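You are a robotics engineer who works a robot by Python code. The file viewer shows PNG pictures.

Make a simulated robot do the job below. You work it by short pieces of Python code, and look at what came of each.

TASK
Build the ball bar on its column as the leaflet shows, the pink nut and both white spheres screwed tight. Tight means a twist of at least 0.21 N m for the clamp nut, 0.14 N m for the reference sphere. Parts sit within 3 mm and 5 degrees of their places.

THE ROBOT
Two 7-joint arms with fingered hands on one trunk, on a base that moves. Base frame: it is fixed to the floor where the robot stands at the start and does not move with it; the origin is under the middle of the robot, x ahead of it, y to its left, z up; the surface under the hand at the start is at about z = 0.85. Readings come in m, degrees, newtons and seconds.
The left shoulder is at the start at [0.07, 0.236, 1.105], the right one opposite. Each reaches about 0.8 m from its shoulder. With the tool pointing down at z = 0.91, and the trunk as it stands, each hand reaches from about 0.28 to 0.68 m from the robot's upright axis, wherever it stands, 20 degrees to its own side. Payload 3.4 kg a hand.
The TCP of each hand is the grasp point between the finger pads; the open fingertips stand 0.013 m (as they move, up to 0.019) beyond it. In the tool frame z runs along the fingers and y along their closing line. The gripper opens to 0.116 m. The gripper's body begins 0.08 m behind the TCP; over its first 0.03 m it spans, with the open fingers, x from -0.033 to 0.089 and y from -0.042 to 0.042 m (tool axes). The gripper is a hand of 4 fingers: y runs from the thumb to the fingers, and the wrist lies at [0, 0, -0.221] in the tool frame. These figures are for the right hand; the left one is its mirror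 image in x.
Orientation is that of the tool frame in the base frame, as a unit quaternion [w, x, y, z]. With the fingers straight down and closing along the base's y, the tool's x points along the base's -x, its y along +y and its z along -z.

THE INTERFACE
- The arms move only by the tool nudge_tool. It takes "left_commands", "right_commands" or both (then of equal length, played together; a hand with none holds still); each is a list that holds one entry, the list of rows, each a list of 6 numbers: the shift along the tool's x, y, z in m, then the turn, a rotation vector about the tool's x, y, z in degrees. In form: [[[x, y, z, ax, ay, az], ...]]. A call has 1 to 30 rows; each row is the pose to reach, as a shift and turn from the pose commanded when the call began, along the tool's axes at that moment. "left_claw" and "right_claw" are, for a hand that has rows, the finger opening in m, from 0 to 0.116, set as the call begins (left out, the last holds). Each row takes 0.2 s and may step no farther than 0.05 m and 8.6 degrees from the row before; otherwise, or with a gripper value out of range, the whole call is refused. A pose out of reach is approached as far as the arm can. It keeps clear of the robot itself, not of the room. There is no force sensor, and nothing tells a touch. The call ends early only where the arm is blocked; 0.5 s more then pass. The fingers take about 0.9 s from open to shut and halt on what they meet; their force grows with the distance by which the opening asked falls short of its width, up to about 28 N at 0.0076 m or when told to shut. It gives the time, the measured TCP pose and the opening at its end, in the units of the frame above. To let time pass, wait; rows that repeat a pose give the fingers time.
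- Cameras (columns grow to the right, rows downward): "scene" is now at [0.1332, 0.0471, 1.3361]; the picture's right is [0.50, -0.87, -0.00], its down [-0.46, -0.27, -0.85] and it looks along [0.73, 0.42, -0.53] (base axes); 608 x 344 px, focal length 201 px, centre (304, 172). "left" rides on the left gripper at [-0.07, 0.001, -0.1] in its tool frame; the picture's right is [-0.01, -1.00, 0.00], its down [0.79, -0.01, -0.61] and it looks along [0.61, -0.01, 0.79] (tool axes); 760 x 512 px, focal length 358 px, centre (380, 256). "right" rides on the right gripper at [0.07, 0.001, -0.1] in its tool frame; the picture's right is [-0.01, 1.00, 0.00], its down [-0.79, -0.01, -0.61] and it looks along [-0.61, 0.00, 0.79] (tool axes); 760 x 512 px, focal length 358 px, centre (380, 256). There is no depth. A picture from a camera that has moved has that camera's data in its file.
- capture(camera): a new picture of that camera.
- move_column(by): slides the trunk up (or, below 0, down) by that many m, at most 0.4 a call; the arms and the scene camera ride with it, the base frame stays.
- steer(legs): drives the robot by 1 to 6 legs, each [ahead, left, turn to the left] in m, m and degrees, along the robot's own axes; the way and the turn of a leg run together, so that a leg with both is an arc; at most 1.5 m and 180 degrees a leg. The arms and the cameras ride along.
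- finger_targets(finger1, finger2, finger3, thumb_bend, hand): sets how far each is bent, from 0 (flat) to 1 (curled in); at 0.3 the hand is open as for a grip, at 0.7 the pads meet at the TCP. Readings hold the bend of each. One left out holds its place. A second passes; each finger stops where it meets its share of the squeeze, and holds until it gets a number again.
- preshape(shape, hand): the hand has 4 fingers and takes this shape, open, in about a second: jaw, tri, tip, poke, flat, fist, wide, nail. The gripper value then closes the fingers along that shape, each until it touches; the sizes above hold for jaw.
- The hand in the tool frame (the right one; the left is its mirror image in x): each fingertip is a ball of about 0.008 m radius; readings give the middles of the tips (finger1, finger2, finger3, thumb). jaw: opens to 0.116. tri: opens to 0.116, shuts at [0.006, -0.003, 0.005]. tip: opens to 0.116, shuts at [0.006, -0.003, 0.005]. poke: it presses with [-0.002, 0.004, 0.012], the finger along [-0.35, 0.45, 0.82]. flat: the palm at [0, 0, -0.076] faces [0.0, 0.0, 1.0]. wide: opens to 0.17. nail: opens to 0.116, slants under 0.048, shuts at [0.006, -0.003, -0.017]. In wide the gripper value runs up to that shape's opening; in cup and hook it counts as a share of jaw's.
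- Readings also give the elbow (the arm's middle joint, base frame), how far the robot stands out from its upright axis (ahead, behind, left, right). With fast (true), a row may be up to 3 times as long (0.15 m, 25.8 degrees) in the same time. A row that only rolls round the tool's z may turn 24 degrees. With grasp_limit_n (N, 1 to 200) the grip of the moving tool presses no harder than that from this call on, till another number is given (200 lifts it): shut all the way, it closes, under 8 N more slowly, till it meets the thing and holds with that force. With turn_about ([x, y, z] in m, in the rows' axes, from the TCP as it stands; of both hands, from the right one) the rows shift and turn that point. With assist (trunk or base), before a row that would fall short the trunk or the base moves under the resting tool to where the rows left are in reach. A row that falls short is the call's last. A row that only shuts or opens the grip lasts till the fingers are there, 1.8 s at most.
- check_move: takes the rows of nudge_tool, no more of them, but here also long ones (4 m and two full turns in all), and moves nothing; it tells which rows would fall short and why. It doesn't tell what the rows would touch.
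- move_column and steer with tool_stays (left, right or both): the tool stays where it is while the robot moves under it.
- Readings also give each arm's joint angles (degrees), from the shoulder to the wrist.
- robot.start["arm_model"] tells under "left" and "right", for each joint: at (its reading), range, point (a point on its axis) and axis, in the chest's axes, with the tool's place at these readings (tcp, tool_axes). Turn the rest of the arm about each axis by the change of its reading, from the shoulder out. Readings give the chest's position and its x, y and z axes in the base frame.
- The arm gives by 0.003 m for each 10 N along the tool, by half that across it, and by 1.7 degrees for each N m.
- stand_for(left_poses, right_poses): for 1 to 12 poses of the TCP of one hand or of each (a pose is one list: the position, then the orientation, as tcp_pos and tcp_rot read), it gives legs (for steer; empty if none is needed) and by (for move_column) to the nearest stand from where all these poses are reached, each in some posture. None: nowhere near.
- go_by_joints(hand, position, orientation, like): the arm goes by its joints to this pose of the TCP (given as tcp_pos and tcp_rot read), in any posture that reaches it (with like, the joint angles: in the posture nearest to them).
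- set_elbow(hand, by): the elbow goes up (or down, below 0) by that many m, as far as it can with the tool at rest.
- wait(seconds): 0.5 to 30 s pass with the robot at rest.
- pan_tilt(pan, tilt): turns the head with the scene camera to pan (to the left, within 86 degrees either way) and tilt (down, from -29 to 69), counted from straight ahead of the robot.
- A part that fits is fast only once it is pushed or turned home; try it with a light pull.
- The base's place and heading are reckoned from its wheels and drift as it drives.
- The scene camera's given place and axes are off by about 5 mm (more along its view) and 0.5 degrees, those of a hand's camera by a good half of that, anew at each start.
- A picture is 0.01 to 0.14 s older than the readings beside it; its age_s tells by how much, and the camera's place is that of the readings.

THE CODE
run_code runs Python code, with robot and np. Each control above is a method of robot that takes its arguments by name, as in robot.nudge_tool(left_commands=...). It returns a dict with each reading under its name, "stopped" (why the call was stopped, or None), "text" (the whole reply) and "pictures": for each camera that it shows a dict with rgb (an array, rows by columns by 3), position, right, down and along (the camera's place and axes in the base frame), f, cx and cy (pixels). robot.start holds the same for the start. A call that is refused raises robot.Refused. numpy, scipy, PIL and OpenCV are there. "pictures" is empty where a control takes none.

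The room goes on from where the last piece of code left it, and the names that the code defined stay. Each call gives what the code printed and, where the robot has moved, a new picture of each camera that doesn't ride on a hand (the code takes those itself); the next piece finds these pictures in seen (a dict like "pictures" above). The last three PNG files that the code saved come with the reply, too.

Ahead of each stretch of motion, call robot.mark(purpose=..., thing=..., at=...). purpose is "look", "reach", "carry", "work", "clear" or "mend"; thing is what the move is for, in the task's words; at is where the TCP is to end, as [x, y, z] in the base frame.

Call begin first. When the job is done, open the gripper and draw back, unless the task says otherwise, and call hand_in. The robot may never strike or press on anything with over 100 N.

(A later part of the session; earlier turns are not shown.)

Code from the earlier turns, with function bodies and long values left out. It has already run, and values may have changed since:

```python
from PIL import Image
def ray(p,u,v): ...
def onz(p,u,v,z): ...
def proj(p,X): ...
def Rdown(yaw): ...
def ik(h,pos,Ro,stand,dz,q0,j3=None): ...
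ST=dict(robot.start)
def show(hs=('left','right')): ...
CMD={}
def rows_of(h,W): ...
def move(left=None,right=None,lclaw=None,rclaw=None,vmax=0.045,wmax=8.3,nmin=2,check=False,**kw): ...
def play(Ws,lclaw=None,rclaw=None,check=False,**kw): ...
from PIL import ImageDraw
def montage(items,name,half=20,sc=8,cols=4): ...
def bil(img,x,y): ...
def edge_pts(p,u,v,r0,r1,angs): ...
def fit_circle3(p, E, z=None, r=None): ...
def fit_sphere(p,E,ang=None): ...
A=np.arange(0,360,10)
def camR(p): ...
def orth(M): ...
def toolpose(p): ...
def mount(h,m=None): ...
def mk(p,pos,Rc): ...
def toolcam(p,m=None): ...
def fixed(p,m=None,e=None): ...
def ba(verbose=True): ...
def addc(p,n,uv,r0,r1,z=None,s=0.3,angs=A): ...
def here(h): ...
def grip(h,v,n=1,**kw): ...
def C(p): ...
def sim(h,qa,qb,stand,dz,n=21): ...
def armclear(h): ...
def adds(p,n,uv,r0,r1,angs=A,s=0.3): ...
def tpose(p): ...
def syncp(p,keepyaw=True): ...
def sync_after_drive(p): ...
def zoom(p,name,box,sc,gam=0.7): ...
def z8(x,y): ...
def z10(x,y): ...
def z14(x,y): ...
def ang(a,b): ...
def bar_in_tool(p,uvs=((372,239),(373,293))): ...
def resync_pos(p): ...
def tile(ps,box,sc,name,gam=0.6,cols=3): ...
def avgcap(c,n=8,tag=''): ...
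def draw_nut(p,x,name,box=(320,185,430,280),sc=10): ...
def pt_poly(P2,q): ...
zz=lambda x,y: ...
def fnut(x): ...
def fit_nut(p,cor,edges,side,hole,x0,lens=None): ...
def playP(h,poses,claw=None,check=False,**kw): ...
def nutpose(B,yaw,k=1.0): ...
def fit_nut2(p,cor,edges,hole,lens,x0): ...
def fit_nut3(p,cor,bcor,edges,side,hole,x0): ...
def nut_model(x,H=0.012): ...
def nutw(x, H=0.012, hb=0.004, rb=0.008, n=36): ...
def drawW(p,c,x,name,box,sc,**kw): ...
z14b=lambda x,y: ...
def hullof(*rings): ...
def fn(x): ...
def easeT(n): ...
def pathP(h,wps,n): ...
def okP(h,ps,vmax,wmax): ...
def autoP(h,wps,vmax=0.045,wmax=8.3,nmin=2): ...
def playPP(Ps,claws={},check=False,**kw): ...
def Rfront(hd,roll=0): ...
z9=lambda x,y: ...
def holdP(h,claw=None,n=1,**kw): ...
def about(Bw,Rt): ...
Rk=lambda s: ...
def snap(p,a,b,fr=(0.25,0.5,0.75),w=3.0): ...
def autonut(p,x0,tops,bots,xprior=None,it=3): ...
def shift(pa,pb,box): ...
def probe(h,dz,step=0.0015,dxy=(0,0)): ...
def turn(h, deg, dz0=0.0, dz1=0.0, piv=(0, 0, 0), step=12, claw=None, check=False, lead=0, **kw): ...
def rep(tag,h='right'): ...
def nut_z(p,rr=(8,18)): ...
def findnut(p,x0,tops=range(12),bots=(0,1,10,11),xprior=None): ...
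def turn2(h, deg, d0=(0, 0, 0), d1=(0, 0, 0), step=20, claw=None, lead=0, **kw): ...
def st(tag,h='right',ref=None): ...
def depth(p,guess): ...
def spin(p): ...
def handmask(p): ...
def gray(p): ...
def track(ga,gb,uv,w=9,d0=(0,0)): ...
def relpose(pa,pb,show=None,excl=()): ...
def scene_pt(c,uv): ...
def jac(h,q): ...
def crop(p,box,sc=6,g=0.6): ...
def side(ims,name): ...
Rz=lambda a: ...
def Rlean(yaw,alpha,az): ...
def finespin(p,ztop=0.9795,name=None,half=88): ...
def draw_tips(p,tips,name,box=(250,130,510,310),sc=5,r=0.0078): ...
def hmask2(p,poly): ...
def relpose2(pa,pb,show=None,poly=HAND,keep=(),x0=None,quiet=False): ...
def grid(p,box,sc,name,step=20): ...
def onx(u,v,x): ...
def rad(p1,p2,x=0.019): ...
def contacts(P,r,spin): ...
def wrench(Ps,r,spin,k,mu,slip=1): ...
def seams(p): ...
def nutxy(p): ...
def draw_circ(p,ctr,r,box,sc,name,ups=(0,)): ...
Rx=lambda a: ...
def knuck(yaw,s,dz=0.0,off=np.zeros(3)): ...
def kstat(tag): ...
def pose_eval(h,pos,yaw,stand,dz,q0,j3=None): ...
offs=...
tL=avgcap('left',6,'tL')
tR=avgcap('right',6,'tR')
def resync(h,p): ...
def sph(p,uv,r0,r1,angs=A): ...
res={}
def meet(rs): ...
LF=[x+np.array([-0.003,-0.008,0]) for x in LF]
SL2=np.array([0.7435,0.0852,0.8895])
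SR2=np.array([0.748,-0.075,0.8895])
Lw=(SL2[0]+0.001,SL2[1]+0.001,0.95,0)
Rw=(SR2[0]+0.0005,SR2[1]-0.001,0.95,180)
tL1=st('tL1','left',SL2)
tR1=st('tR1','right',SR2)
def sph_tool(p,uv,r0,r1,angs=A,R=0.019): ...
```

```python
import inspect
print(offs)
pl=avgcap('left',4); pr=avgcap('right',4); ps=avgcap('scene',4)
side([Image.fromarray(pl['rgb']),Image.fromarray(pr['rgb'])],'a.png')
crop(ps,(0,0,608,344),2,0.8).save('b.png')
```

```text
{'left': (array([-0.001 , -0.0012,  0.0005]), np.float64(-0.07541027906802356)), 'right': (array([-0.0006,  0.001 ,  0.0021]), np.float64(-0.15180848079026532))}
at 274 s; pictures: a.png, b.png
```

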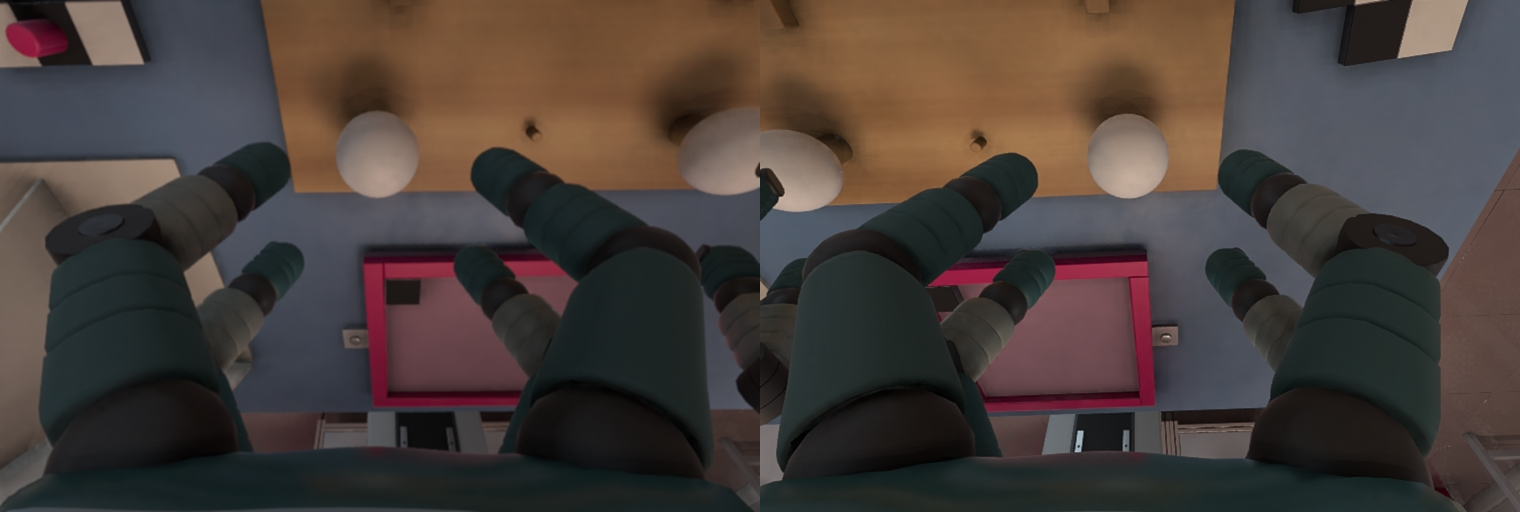

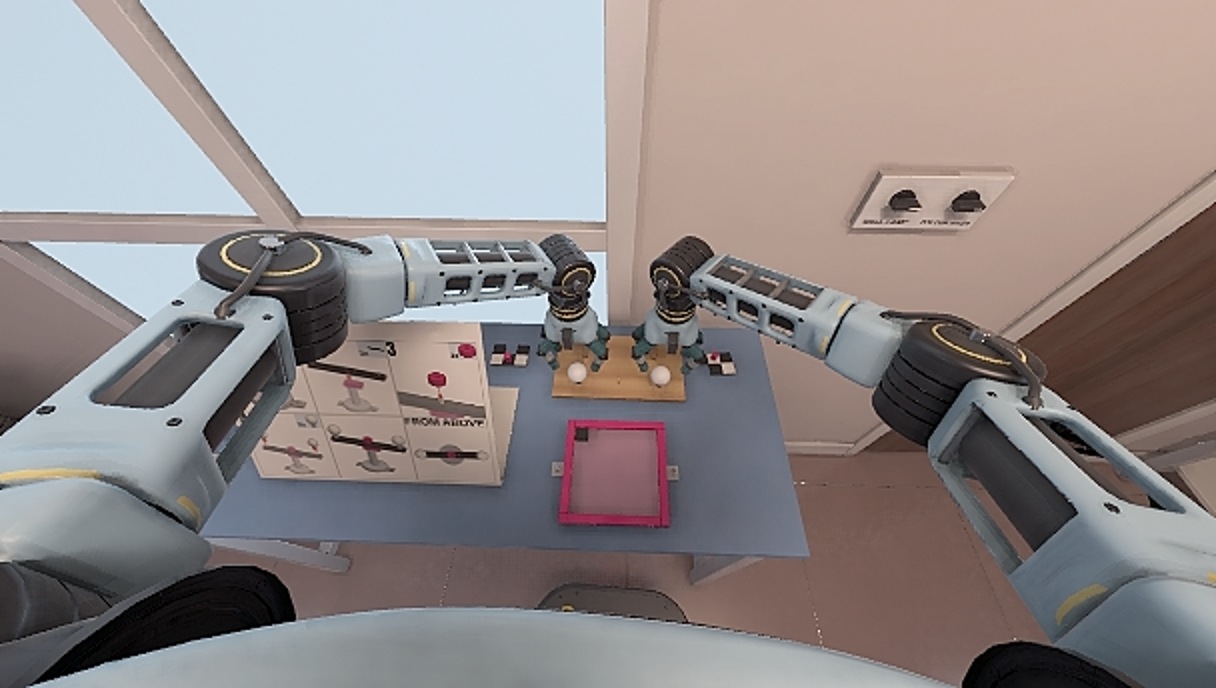

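```python
robot.mark(purpose='reach',thing='both white spheres',at=[0.745,0.087,0.894])
r=move(left=[(0.7451,0.0881,0.8945,0)],right=[(0.7499,-0.0744,0.8908,180)],lclaw=0.042,rclaw=0.042,vmax=0.018,nmin=5)
gL0=avgcap('left',6); gR0=avgcap('right',6)
for h,p in (('left',gL0),('right',gR0)):
    t=toolcam(p); print(h,proj(t,[0,0,0.0045]),ST[h+'_tcp_pos'],ST[h+'_fingertips'],armclear(h))
side([crop(gL0,(230,100,530,400),3,0.7),crop(gR0,(230,100,530,400),3,0.7)],'a.png')
print(A)
```

```text
left [380.3788 222.4172] [0.7452, 0.0839, 0.896] [[-0.0193, 0.0291, 0.0045], [0.019, 0.0289, 0.0047], [0.0193, -0.029, 0.0053], [-0.019, -0.029, 0.005]] (np.float64(0.19265632451654094), np.float64(0.07598725483161199))
right [368.4678 228.5112] [0.7507, -0.0752, 0.8932] [[0.0194, 0.029, 0.0044], [-0.0184, 0.0279, 0.0045], [-0.0189, -0.0292, 0.0048], [0.0187, -0.029, 0.0046]] (np.float64(0.4963868293255213), np.float64(0.28895502809177986))
[  0  10  20  30  40  50  60  70  80  90 100 110 120 130 140 150 160 170 180 190 200 210 220 230 240 250 260 270 280 290 300 310 320 330 340 350]
at 275 s; pictures: scene, a.png
```

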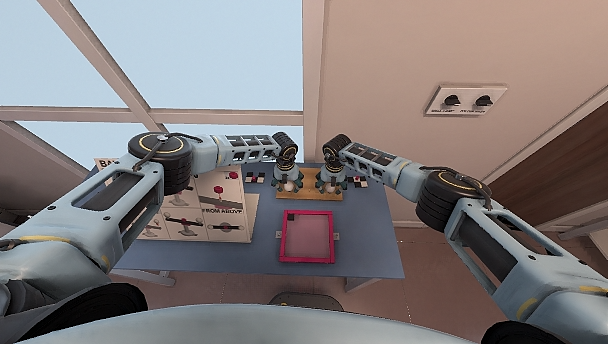

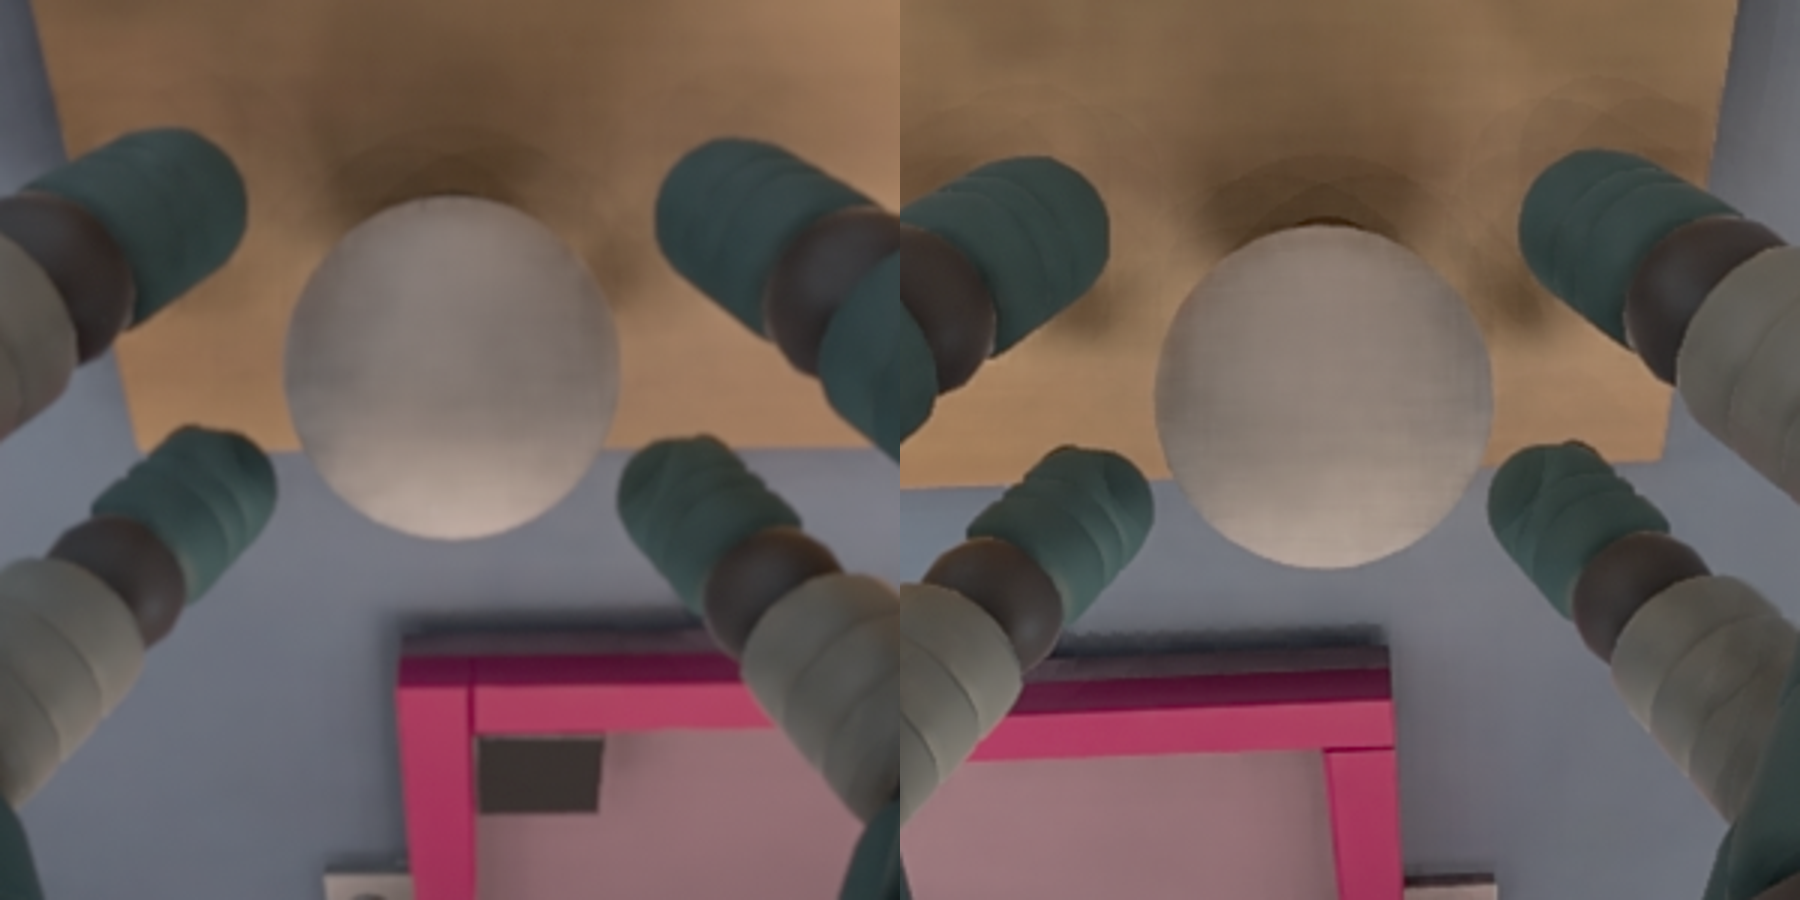

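```python
for h,p,p1,uv,uv1 in (('left',gL0,tL1,(380.5,222.5),(377,154)),('right',gR0,tR1,(371,232),(368,156))):
    X,o=sph_tool(p,uv,50,62); print(h,X,o)
    X1,o1=sph_tool(p1,uv1,36,48); print('   before',X1,o1)
    c,d,oo=sph(p,uv,50,62); c1,d1,oo1=sph(p1,uv1,36,48)
    M=meet([(c['position'],d),(c1['position'],d1)]); tp,Rt=tpose(p)
    print('   tri',M,'in tool',Rt.T@(M-tp)*1000,'R',np.linalg.norm(M-c['position'])*np.sin(oo[1]),np.linalg.norm(M-c1['position'])*np.sin(oo1[1]), 'tilt',np.degrees(Rt[:2,2]))
    t=toolcam(p)
    for tip in ([0.019,0.029,0.005],[-0.019,0.029,0.005],[0.019,-0.029,0.005],[-0.019,-0.029,0.005]): print('   ',tip,proj(t,tip))
ims=[]
for p in (gL0,gR0):
    t=toolcam(p); box=(230,100,530,400); im=crop(p,box,3,0.7); d=ImageDraw.Draw(im)
    for tip in ([0.019,0.029,0.005],[-0.019,0.029,0.005],[0.019,-0.029,0.005],[-0.019,-0.029,0.005]):
        u,v=proj(t,tip); rr=358*0.008/np.dot(np.array(tip)-t['position'],t['along'])
        u=(u+0.5-box[0])*3; v=(v+0.5-box[1])*3; d.ellipse([u-3*rr,v-3*rr,u+3*rr,v+3*rr],outline='yellow')
    ims.append(im)
side(ims,'a.png')
```

```text
left [ 0.8178 -0.1373  5.1327] (array([380.7579, 223.4519]), np.float64(0.1561416266234362), np.float64(0.2208487458829631))
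   before [-0.62    1.9379 59.9767] (array([377.3722, 155.7556]), np.float64(0.11176631064875756), np.float64(0.14642394963479666))
   tri [0.7447 0.0845 0.8908] in tool [0.4993 0.3428 4.5864] R 0.018901721045633712 0.01886074556079111 tilt [ 0.1303 -0.0536]
    [0.019, 0.029, 0.005] [301.3758 263.4107]
    [-0.019, 0.029, 0.005] [286.6755 167.0562]
    [0.019, -0.029, 0.005] [457.5299 266.5266]
    [-0.019, -0.029, 0.005] [476.2071 170.9422]
right [-0.65    1.0323  2.6905] (array([371.4294, 232.9991]), np.float64(0.1568789309333945), np.float64(0.18208329474201201))
   before [ 1.9695 -1.5616 62.9555] (array([368.0939, 157.4048]), np.float64(0.1093261129764418), np.float64(0.11265294097945923))
   tri [ 0.7491 -0.0764  0.8915] in tool [-0.0366  0.7178  1.7394] R 0.01882466621208852 0.018947161422983545 tilt [-0.0047 -0.1245]
    [0.019, 0.029, 0.005] [460.0855 175.4786]
    [-0.019, 0.029, 0.005] [447.1362 269.9653]
    [0.019, -0.029, 0.005] [273.8206 176.854 ]
    [-0.019, -0.029, 0.005] [292.7077 270.9585]
at 275 s; pictures: a.png
```

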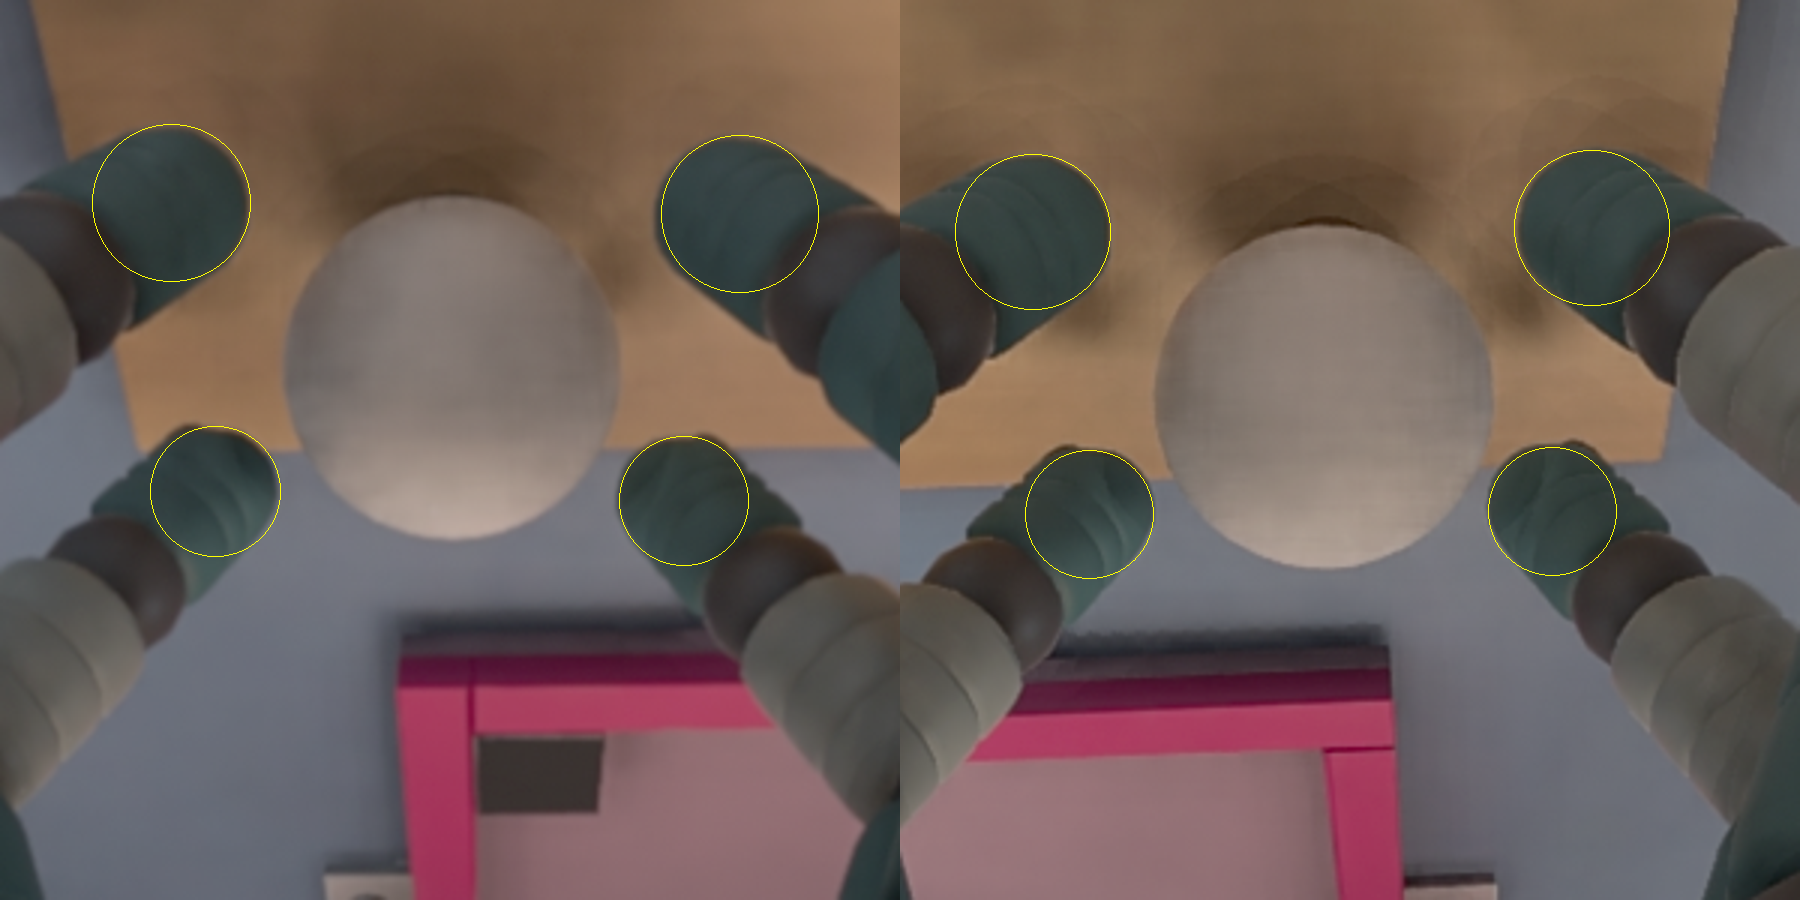

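```python
r=move(left=[(0.7444,0.0881,0.8942,0)],right=[(0.7494,-0.0753,0.8925,180)],nmin=2)
gL0=avgcap('left',6); gR0=avgcap('right',6)
for h,p,uv in (('left',gL0,(380.5,222.5)),('right',gR0,(369,230))):
    X,o=sph_tool(p,uv,50,62); print(h,X,o,ST[h+'_tcp_pos'])
```

```text
left [ 0.4839 -0.1901  4.4684] (array([380.9143, 223.6889]), np.float64(0.15709985192680004), np.float64(0.20014858421036835)) [0.7448, 0.084, 0.894]
right [-0.4197  0.5543  3.2873] (array([370.0416, 231.4739]), np.float64(0.1563787589193998), np.float64(0.16824527656105515)) [0.7492, -0.0746, 0.8961]
at 276 s; pictures: scene
```

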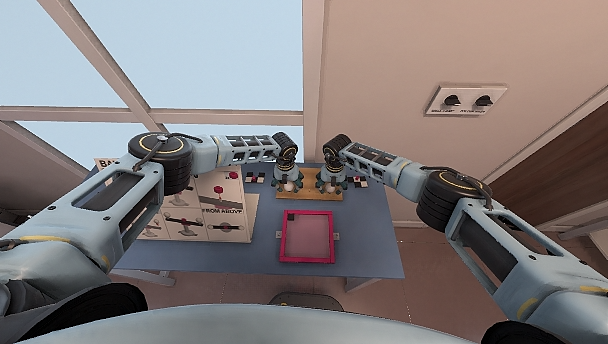

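```python
r=play({'left':[here('left')]*4,'right':[here('right')]*4},lclaw=0.015,rclaw=0.015,grasp_limit_n=14)
gL1=avgcap('left',6); gR1=avgcap('right',6)
AA=np.r_[np.arange(-110,-69,5),np.arange(-20,11,5),np.arange(70,111,5),np.arange(170,201,5)]
for h,p,uv in (('left',gL1,(380.5,222.5)),('right',gR1,(369,230))):
    X,o=sph_tool(p,uv,50,62,AA); print(h,X,o,ST[h+'_tcp_pos'],ST[h+'_finger_gap'],ST[h+'_fingertips'])
side([crop(gL1,(230,100,530,400),3,0.7),crop(gR1,(230,100,530,400),3,0.7)],'a.png')
```

```text
left [0.588  0.3497 2.7027] (array([379.2498, 226.7894]), np.float64(0.15897891219571877), np.float64(0.2118437612825609)) [0.7444, 0.0844, 0.8936] 0.0191 [[-0.0191, 0.0154, 0.0025], [0.0194, 0.0163, 0.0036], [0.0195, -0.0153, 0.0029], [-0.0195, -0.0146, 0.0031]]
right [0.1516 0.226  1.9692] (array([368.9421, 232.2089]), np.float64(0.15821470423854966), np.float64(0.18771675073260902)) [0.7494, -0.0745, 0.8959] 0.0212 [[0.0195, 0.0163, 0.0035], [-0.019, 0.0159, 0.004], [-0.0183, -0.0157, 0.0027], [0.0192, -0.0156, 0.0031]]
at 278 s; pictures: scene, a.png
```

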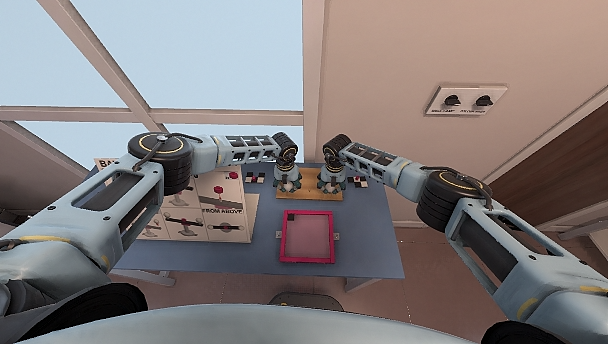

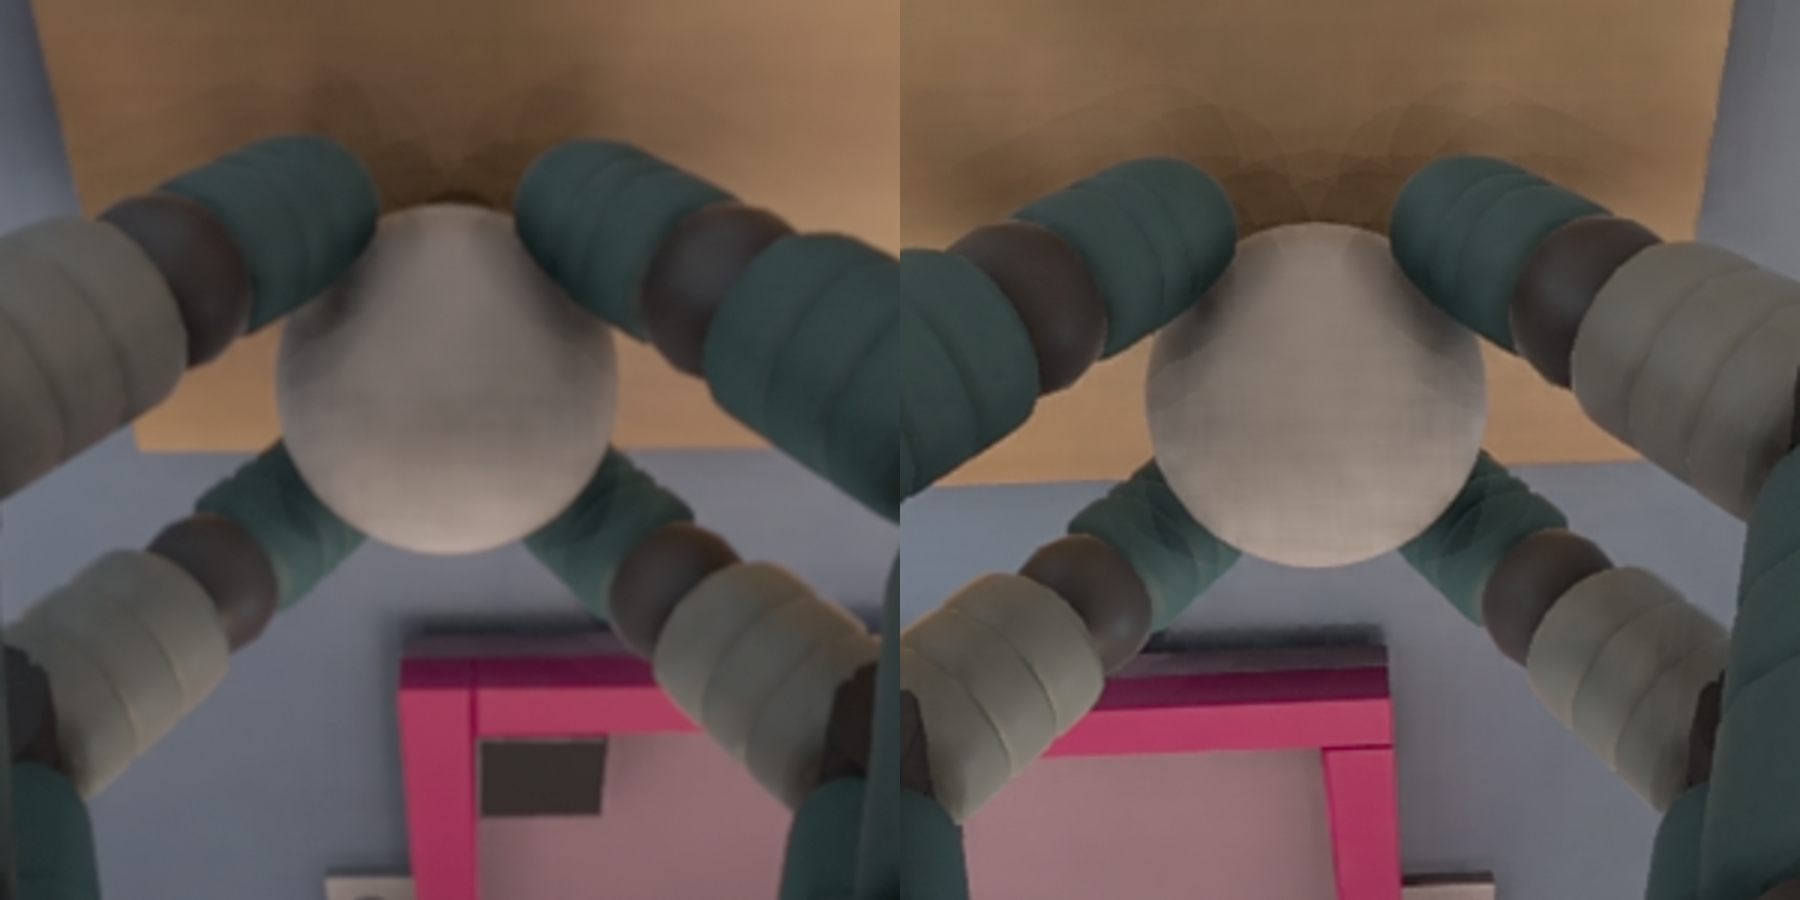

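```python
robot.mark(purpose='carry',thing='both white spheres',at=[0.744,0.088,0.94])
L=here('left'); R_=here('right')
dzs=[0.002,0.006,0.012,0.02,0.03,0.04,0.046]
r=play({'left':[L+[0,0,d,0] for d in dzs],'right':[R_+[0,0,d,0] for d in dzs]})
gL2=avgcap('left',6); gR2=avgcap('right',6)
for h,p,uv in (('left',gL2,(380.5,226)),('right',gR2,(369,232))):
    X,o=sph_tool(p,uv,50,62,AA); print(h,X,o,ST[h+'_tcp_pos'],ST[h+'_finger_gap'],ST[h+'_fingertips'])
side([crop(gL2,(0,0,760,512),1,0.7),crop(gR2,(0,0,760,512),1,0.7)],'a.png')
ps=avgcap('scene',6); crop(ps,(260,150,360,220),10,0.8).save('b.png')
```

```text
left [ 0.9086 -0.2372  1.9687] (array([380.9667, 228.8429]), np.float64(0.1595622585750653), np.float64(0.428520019654324)) [0.7434, 0.0825, 0.9435] 0.018 [[-0.0189, 0.014, 0.0027], [0.0183, 0.0154, 0.0036], [0.0191, -0.0158, 0.0044], [-0.0185, -0.0124, 0.0028]]
right [ 0.0146 -0.3095  1.3754] (array([367.3144, 233.5374]), np.float64(0.15874615224051564), np.float64(0.2166124970049904)) [0.7493, -0.0767, 0.9405] 0.0205 [[0.019, 0.0149, 0.0029], [-0.0194, 0.0129, 0.0038], [-0.0184, -0.015, 0.0033], [0.0191, -0.0152, 0.0026]]
at 280 s; pictures: scene, a.png, b.png
```

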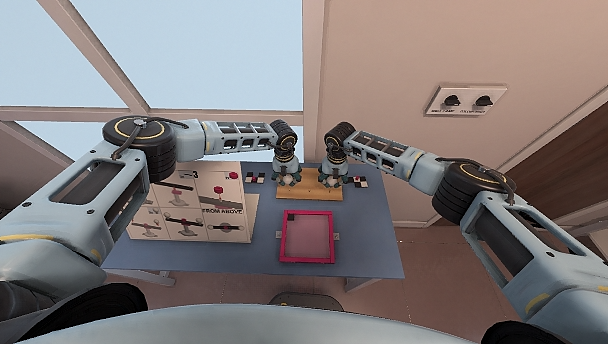

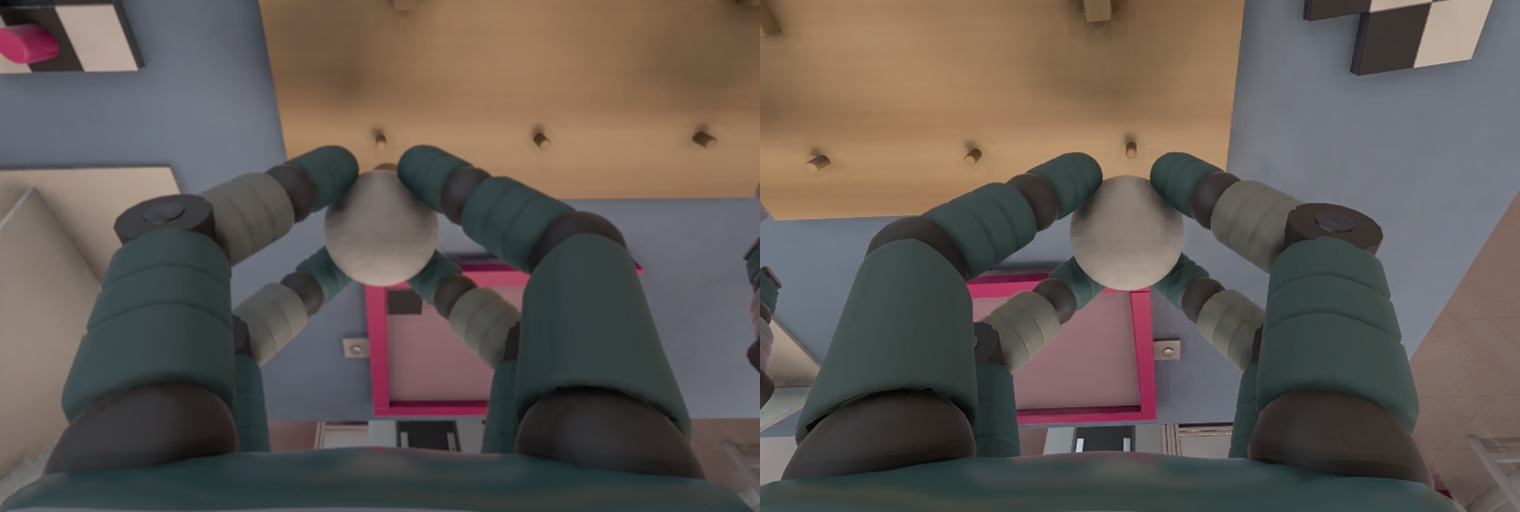

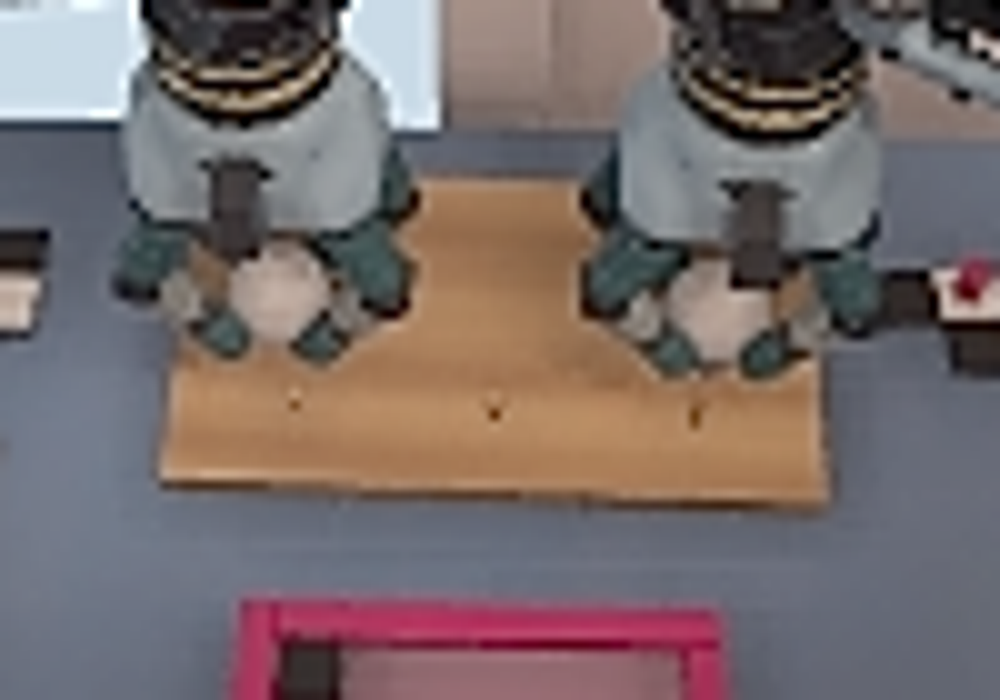

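```python
side([crop(gL1,(340,140,420,200),7,0.55),crop(gL2,(340,140,420,200),7,0.55),crop(gR2,(330,140,410,200),7,0.55)],'a.png')
side([crop(tL1,(640,80,760,200),7,0.55),crop(tR1,(0,100,120,220),7,0.55)],'b.png')
for p,C in ((gL2,[0.9,-0.2,2.0]),(gR2,[0,-0.3,1.4])):
    t=toolcam(p); C=np.array(C)/1000; s=np.sign(t['position'][0])
    for Ls in (0.028,0.031,0.034,0.037):
        print(Ls,[proj(t,C+[s*rr,0,Ls]).round(1) for rr in (0.0055,0.0065,0.0075)])
```

```text
0.028 [array([381.8, 176.6]), array([381.8, 174.2]), array([381.9, 171.7])]
0.031 [array([381.8, 173.2]), array([381.9, 170.8]), array([381.9, 168.4])]
0.034 [array([381.9, 170. ]), array([381.9, 167.6]), array([382. , 165.2])]
0.037 [array([381.9, 166.8]), array([382. , 164.5]), array([382. , 162.1])]
0.028 [array([368.9, 181.8]), array([368.8, 179.4]), array([368.8, 177. ])]
0.031 [array([369.1, 178.5]), array([369. , 176.1]), array([368.9, 173.7])]
0.034 [array([369.2, 175.3]), array([369.2, 172.9]), array([369.1, 170.6])]
0.037 [array([369.4, 172.1]), array([369.4, 169.8]), array([369.3, 167.5])]
at 280 s; pictures: a.png, b.png
```

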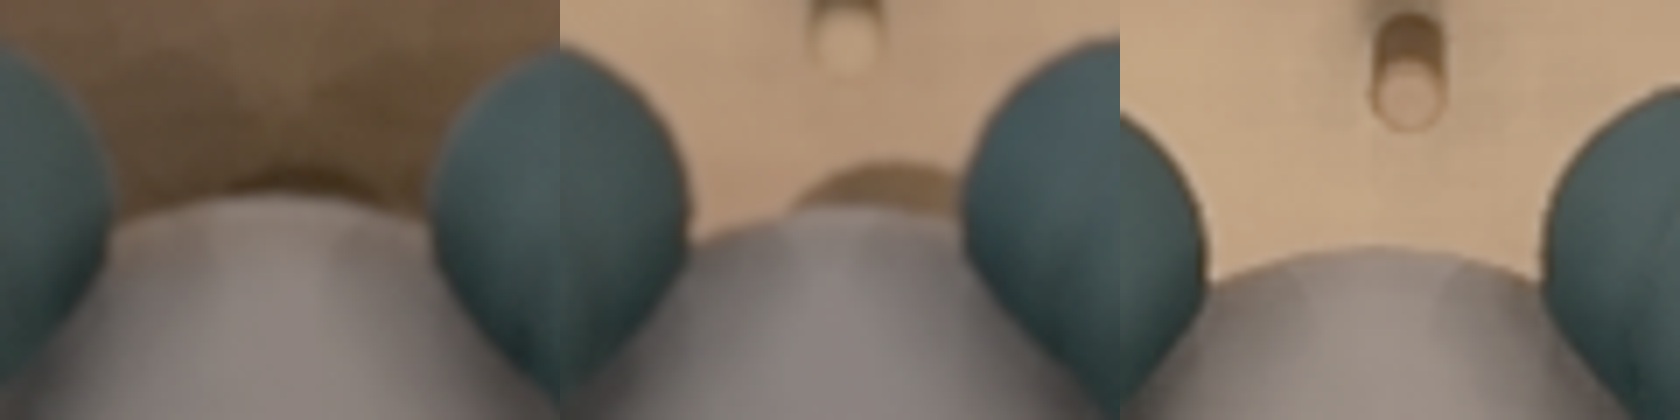

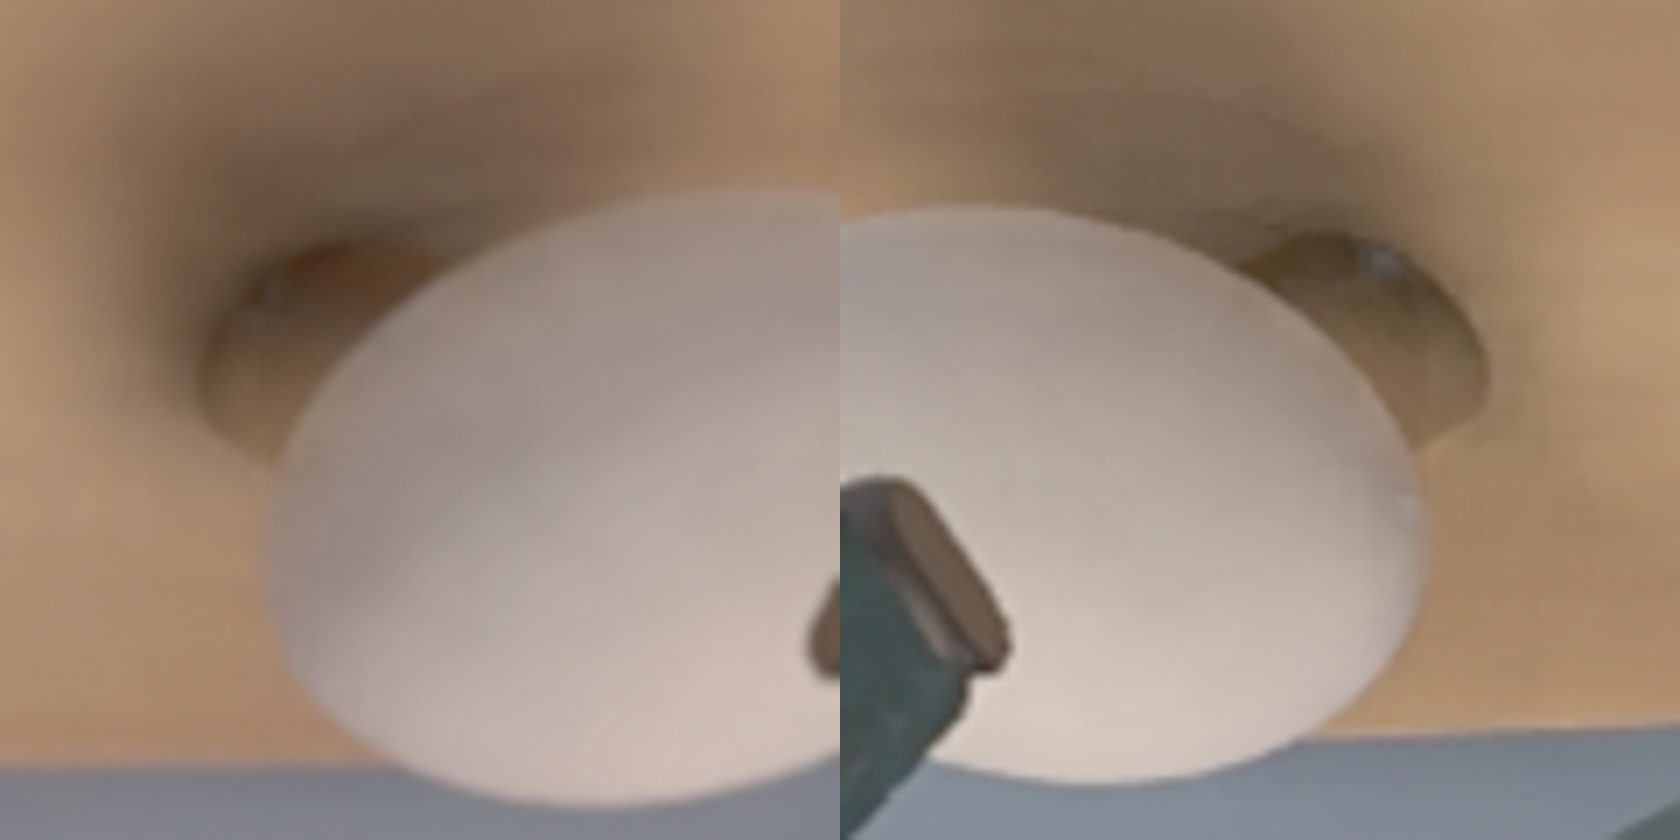

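```python
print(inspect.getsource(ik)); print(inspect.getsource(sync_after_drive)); print(LF)
LFt=LF.copy(); LF=LFt+np.array([0.003,0.008,0])
ql=ST['left_joint angles']; qr=ST['right_joint angles']; print(ql,qr,ST['chest position'],ST['trunk travel left (down, up)'])
for stand in ((0.0769,0.8496,0),(0.085,0.80,0),(0.085,0.778,2.8)):
    print(stand)
    for h,c,q0,yaws in (('left',c_e2,ql,(0,90,180,-90,-150)),('right',c_e1,qr,(180,250,320,90,-20))):
        for y in yaws:
            try: print('  ',h,y,pose_eval(h,[c[0],c[1],0.997],y,stand,0.26,q0))
            except Exception as e: print(e)
```

```text
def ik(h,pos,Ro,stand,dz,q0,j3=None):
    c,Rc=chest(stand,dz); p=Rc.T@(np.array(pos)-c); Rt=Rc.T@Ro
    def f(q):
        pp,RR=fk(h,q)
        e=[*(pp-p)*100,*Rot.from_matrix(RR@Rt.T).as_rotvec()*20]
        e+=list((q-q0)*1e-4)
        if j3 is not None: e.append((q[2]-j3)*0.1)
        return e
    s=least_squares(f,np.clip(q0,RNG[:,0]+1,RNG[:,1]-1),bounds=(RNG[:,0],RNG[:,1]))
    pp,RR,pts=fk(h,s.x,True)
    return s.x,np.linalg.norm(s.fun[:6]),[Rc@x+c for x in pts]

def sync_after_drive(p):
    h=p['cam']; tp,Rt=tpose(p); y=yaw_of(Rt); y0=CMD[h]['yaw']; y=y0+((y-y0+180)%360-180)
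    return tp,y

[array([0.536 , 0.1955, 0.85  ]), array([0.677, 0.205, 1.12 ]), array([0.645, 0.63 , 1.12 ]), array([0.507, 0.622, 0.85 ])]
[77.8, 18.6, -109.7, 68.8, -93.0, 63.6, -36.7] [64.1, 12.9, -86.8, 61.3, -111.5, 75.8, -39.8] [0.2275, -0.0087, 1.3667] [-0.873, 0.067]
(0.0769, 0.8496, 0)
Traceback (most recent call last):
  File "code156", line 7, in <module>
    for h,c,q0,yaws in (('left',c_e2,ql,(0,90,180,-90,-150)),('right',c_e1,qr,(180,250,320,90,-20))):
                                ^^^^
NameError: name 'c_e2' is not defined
at 280 s; pictures: none, as the robot has not moved
```

```python
E1=np.array([0.5329,0.6784,0.9728]); E2=np.array([0.5228,0.8782,0.9728])
for stand in ((0.0769,0.8496,0),(0.085,0.80,0),(0.085,0.76,2.8)):
    print(stand)
    for h,c,q0,yaws in (('left',E2,ql,(0,90,180,-90,-150)),('right',E1,qr,(180,250,320,90,-20))):
        for y in yaws:
            try: print('  ',h,y,pose_eval(h,[c[0],c[1],0.997],y,stand,0.26,q0))
            except Exception as e: print(e)
```

```text
(0.0769, 0.8496, 0)
   left 0 (array([  84.,   17., -109.,   88.,  -95.,   69.,  -17.]), np.float64(0.0), np.float64(0.593), np.float64(0.288), np.float64(0.251), array([0.41, 1.14, 1.33]))
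   left 90 (array([  81.,   18., -105.,   88.,  -98.,   72.,   72.]), np.float64(0.0), np.float64(0.593), np.float64(0.288), np.float64(0.251), array([0.41, 1.14, 1.32]))
   left 180 (array([  73.,   19.,  -95.,   88., -106.,   79.,  161.]), np.float64(0.0), np.float64(0.592), np.float64(0.288), np.float64(0.251), array([0.4 , 1.15, 1.29]))
   left -90 (array([  85.,   17., -111.,   88.,  -94.,   68., -107.]), np.float64(0.0), np.float64(0.593), np.float64(0.288), np.float64(0.251), array([0.41, 1.14, 1.33]))
   left -150 (array([  86.,   16., -111.,   88.,  -93.,   67., -167.]), np.float64(0.0), np.float64(0.592), np.float64(0.288), np.float64(0.251), array([0.41, 1.14, 1.34]))
   right 180 (array([  65.,   43.,  -85.,   99., -110.,   81.,  -34.]), np.float64(0.0), np.float64(0.354), np.float64(0.157), np.float64(0.065), array([0.34, 0.45, 1.28]))
   right 250 (array([  70.,   43.,  -91.,   99., -107.,   78., -103.]), np.float64(0.0), np.float64(0.355), np.float64(0.157), np.float64(0.065), array([0.35, 0.45, 1.29]))
   right 320 (array([  75.,   43.,  -97.,   99., -104.,   75., -172.]), np.float64(0.0), np.float64(0.358), np.float64(0.157), np.float64(0.065), array([0.36, 0.45, 1.3 ]))
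   right 90 (array([  56.,   42.,  -73.,   99., -115.,   87.,   54.]), np.float64(0.0), np.float64(0.35), np.float64(0.157), np.float64(0.065), array([0.33, 0.45, 1.25]))
   right -20 (array([ 111.,   25., -145.,  107.,  -90.,   42., -172.]), np.float64(2.92), np.float64(0.413), np.float64(0.185), np.float64(0.065), array([0.39, 0.51, 1.44]))
(0.085, 0.8, 0)
   left 0 (array([  85.,   27., -110.,   96.,  -97.,   68.,  -18.]), np.float64(0.0), np.float64(0.593), np.float64(0.288), np.float64(0.251), array([0.41, 1.14, 1.33]))
   left 90 (array([  81.,   28., -105.,   96., -100.,   72.,   71.]), np.float64(0.0), np.float64(0.593), np.float64(0.288), np.float64(0.251), array([0.4 , 1.14, 1.32]))
   left 180 (array([  72.,   29.,  -94.,   96., -107.,   79.,  159.]), np.float64(0.0), np.float64(0.592), np.float64(0.288), np.float64(0.251), array([0.39, 1.14, 1.29]))
   left -90 (array([  87.,   26., -113.,   96.,  -95.,   66., -108.]), np.float64(0.0), np.float64(0.592), np.float64(0.288), np.float64(0.251), array([0.41, 1.13, 1.34]))
   left -150 (array([  88.,   26., -114.,   96.,  -94.,   65., -168.]), np.float64(0.0), np.float64(0.592), np.float64(0.288), np.float64(0.251), array([0.41, 1.13, 1.35]))
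   right 180 (array([  65.,   36.,  -86.,   98., -111.,   83.,  -28.]), np.float64(0.0), np.float64(0.328), np.float64(0.157), np.float64(0.065), array([0.37, 0.43, 1.27]))
   right 250 (array([  71.,   36.,  -92.,   98., -108.,   79.,  -96.]), np.float64(0.0), np.float64(0.331), np.float64(0.157), np.float64(0.065), array([0.38, 0.43, 1.29]))
   right 320 (array([  74.,   36.,  -97.,   98., -105.,   76., -166.]), np.float64(0.0), np.float64(0.333), np.float64(0.157), np.float64(0.065), array([0.38, 0.43, 1.3 ]))
   right 90 (array([  54.,   34.,  -72.,   98., -119.,   90.,   59.]), np.float64(0.0), np.float64(0.325), np.float64(0.157), np.float64(0.065), array([0.35, 0.43, 1.23]))
   right -20 (array([ 104.,   24., -134.,  103.,  -90.,   51., -172.]), np.float64(1.96), np.float64(0.382), np.float64(0.176), np.float64(0.065), array([0.41, 0.47, 1.41]))
(0.085, 0.76, 2.8)
   left 0 (array([  85.,   30., -111.,   97.,  -97.,   68.,  -24.]), np.float64(0.0), np.float64(0.593), np.float64(0.288), np.float64(0.251), array([0.38, 1.12, 1.34]))
   left 90 (array([  82.,   31., -106.,   97., -100.,   71.,   66.]), np.float64(0.0), np.float64(0.593), np.float64(0.288), np.float64(0.251), array([0.38, 1.13, 1.32]))
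   left 180 (array([  74.,   32.,  -96.,   97., -106.,   77.,  154.]), np.float64(0.0), np.float64(0.592), np.float64(0.288), np.float64(0.251), array([0.37, 1.13, 1.29]))
   left -90 (array([  88.,   29., -113.,   97.,  -95.,   66., -113.]), np.float64(0.0), np.float64(0.593), np.float64(0.288), np.float64(0.251), array([0.39, 1.12, 1.34]))
   left -150 (array([  94.,   26., -122.,   97.,  -90.,   60., -172.]), np.float64(0.22), np.float64(0.591), np.float64(0.288), np.float64(0.251), array([0.39, 1.11, 1.37]))
   right 180 (array([  65.,   33.,  -86.,   97., -112.,   83.,  -23.]), np.float64(0.0), np.float64(0.308), np.float64(0.157), np.float64(0.065), array([0.39, 0.41, 1.26]))
   right 250 (array([  70.,   33.,  -92.,   97., -108.,   79.,  -91.]), np.float64(0.0), np.float64(0.31), np.float64(0.157), np.float64(0.065), array([0.4 , 0.41, 1.28]))
   right 320 (array([  75.,   33.,  -97.,   97., -105.,   76., -160.]), np.float64(0.0), np.float64(0.314), np.float64(0.157), np.float64(0.065), array([0.4 , 0.41, 1.3 ]))
   right 90 (array([  53.,   31.,  -71.,   97., -121.,   92.,   63.]), np.float64(0.0), np.float64(0.305), np.float64(0.157), np.float64(0.065), array([0.37, 0.42, 1.22]))
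   right -20 (array([  99.,   24., -127.,  100.,  -90.,   56., -172.]), np.float64(1.09), np.float64(0.357), np.float64(0.167), np.float64(0.065), array([0.43, 0.45, 1.39]))
at 280 s; pictures: none, as the robot has not moved
```

```python
robot.mark(purpose='carry',thing='both white spheres',at=[0.523,0.878,1.19])
wl=[(0.663,0.0595,1.19,100)]; wr=[(0.671,-0.141,1.19,200)]
r=move(left=wl,right=wr,check=True)
```

```text
15 rows: every row is in reach
left fingertips at the last pose, as now bent (base frame): [[0.645, 0.073, 1.188], [0.65, 0.035, 1.188], [0.681, 0.041, 1.188], [0.671, 0.078, 1.188]]
right fingertips at the last pose, as now bent (base frame): [[0.694, -0.148, 1.19], [0.658, -0.16, 1.19], [0.648, -0.133, 1.19], [0.684, -0.12, 1.19]]
at 280 s; pictures: scene
```

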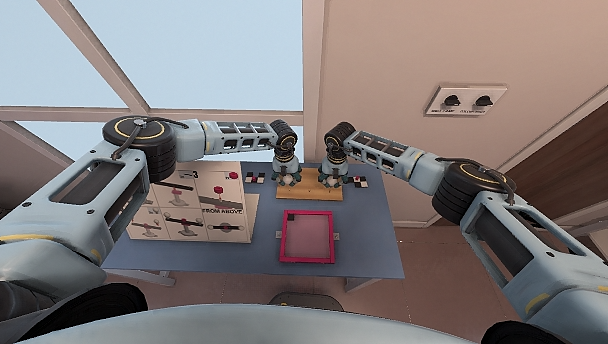

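```python
r=move(left=wl,right=wr)
gL3=avgcap('left',6); gR3=avgcap('right',6)
for h,p,uv in (('left',gL3,(380.5,228)),('right',gR3,(368,233))):
    X,o=sph_tool(p,uv,50,62,AA); print(h,X,o,ST[h+'_tcp_pos'],ST[h+'_finger_gap'],ST[h+'_fingertips'],ST[h+'_joint angles'],ST[h+'_elbow'])
    tp,y=sync_after_drive(p); offs[h]=(tp-CMD[h]['p'],y-CMD[h]['yaw'])
print(offs,ST['robot x, y, heading'],ST['chest position'])
side([crop(gL3,(0,0,760,512),1,0.7),crop(gR3,(0,0,760,512),1,0.7)],'a.png')
side([crop(gL3,(340,140,420,200),7,0.55),crop(gR3,(330,140,410,200),7,0.55)],'b.png')
```

```text
left [ 0.676  -0.369   1.4759] (array([381.364 , 229.0902]), np.float64(0.16029049260161254), np.float64(0.18112173831649192)) [0.6618, 0.0573, 1.1913] 0.018 [[-0.0189, 0.014, 0.0027], [0.0183, 0.0154, 0.0036], [0.0191, -0.0158, 0.0044], [-0.0185, -0.0124, 0.0028]] [104.9, 30.6, -97.7, 103.6, -77.8, 86.7, 82.3] [0.5387, 0.3387, 1.4236]
right [ 0.4704 -0.5437  0.088 ] (array([366.4633, 234.5444]), np.float64(0.16051596557764017), np.float64(0.23226999326407083)) [0.671, -0.1406, 1.1912] 0.0202 [[0.0188, 0.0141, 0.0025], [-0.0192, 0.0134, 0.0028], [-0.0194, -0.0138, 0.0028], [0.0191, -0.0152, 0.0026]] [85.8, 39.3, -76.0, 106.0, -90.3, 101.6, -44.2] [0.5158, -0.4007, 1.3537]
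{'left': (array([-0.0003, -0.0016,  0.0009]), np.float64(-0.13240321621395879)), 'right': (array([-0.0011,  0.0002,  0.0015]), np.float64(-0.22175320221799666))} [0.2242, -0.014, -0.6] [0.2275, -0.0097, 1.3632]
at 284 s; pictures: scene, a.png, b.png
```

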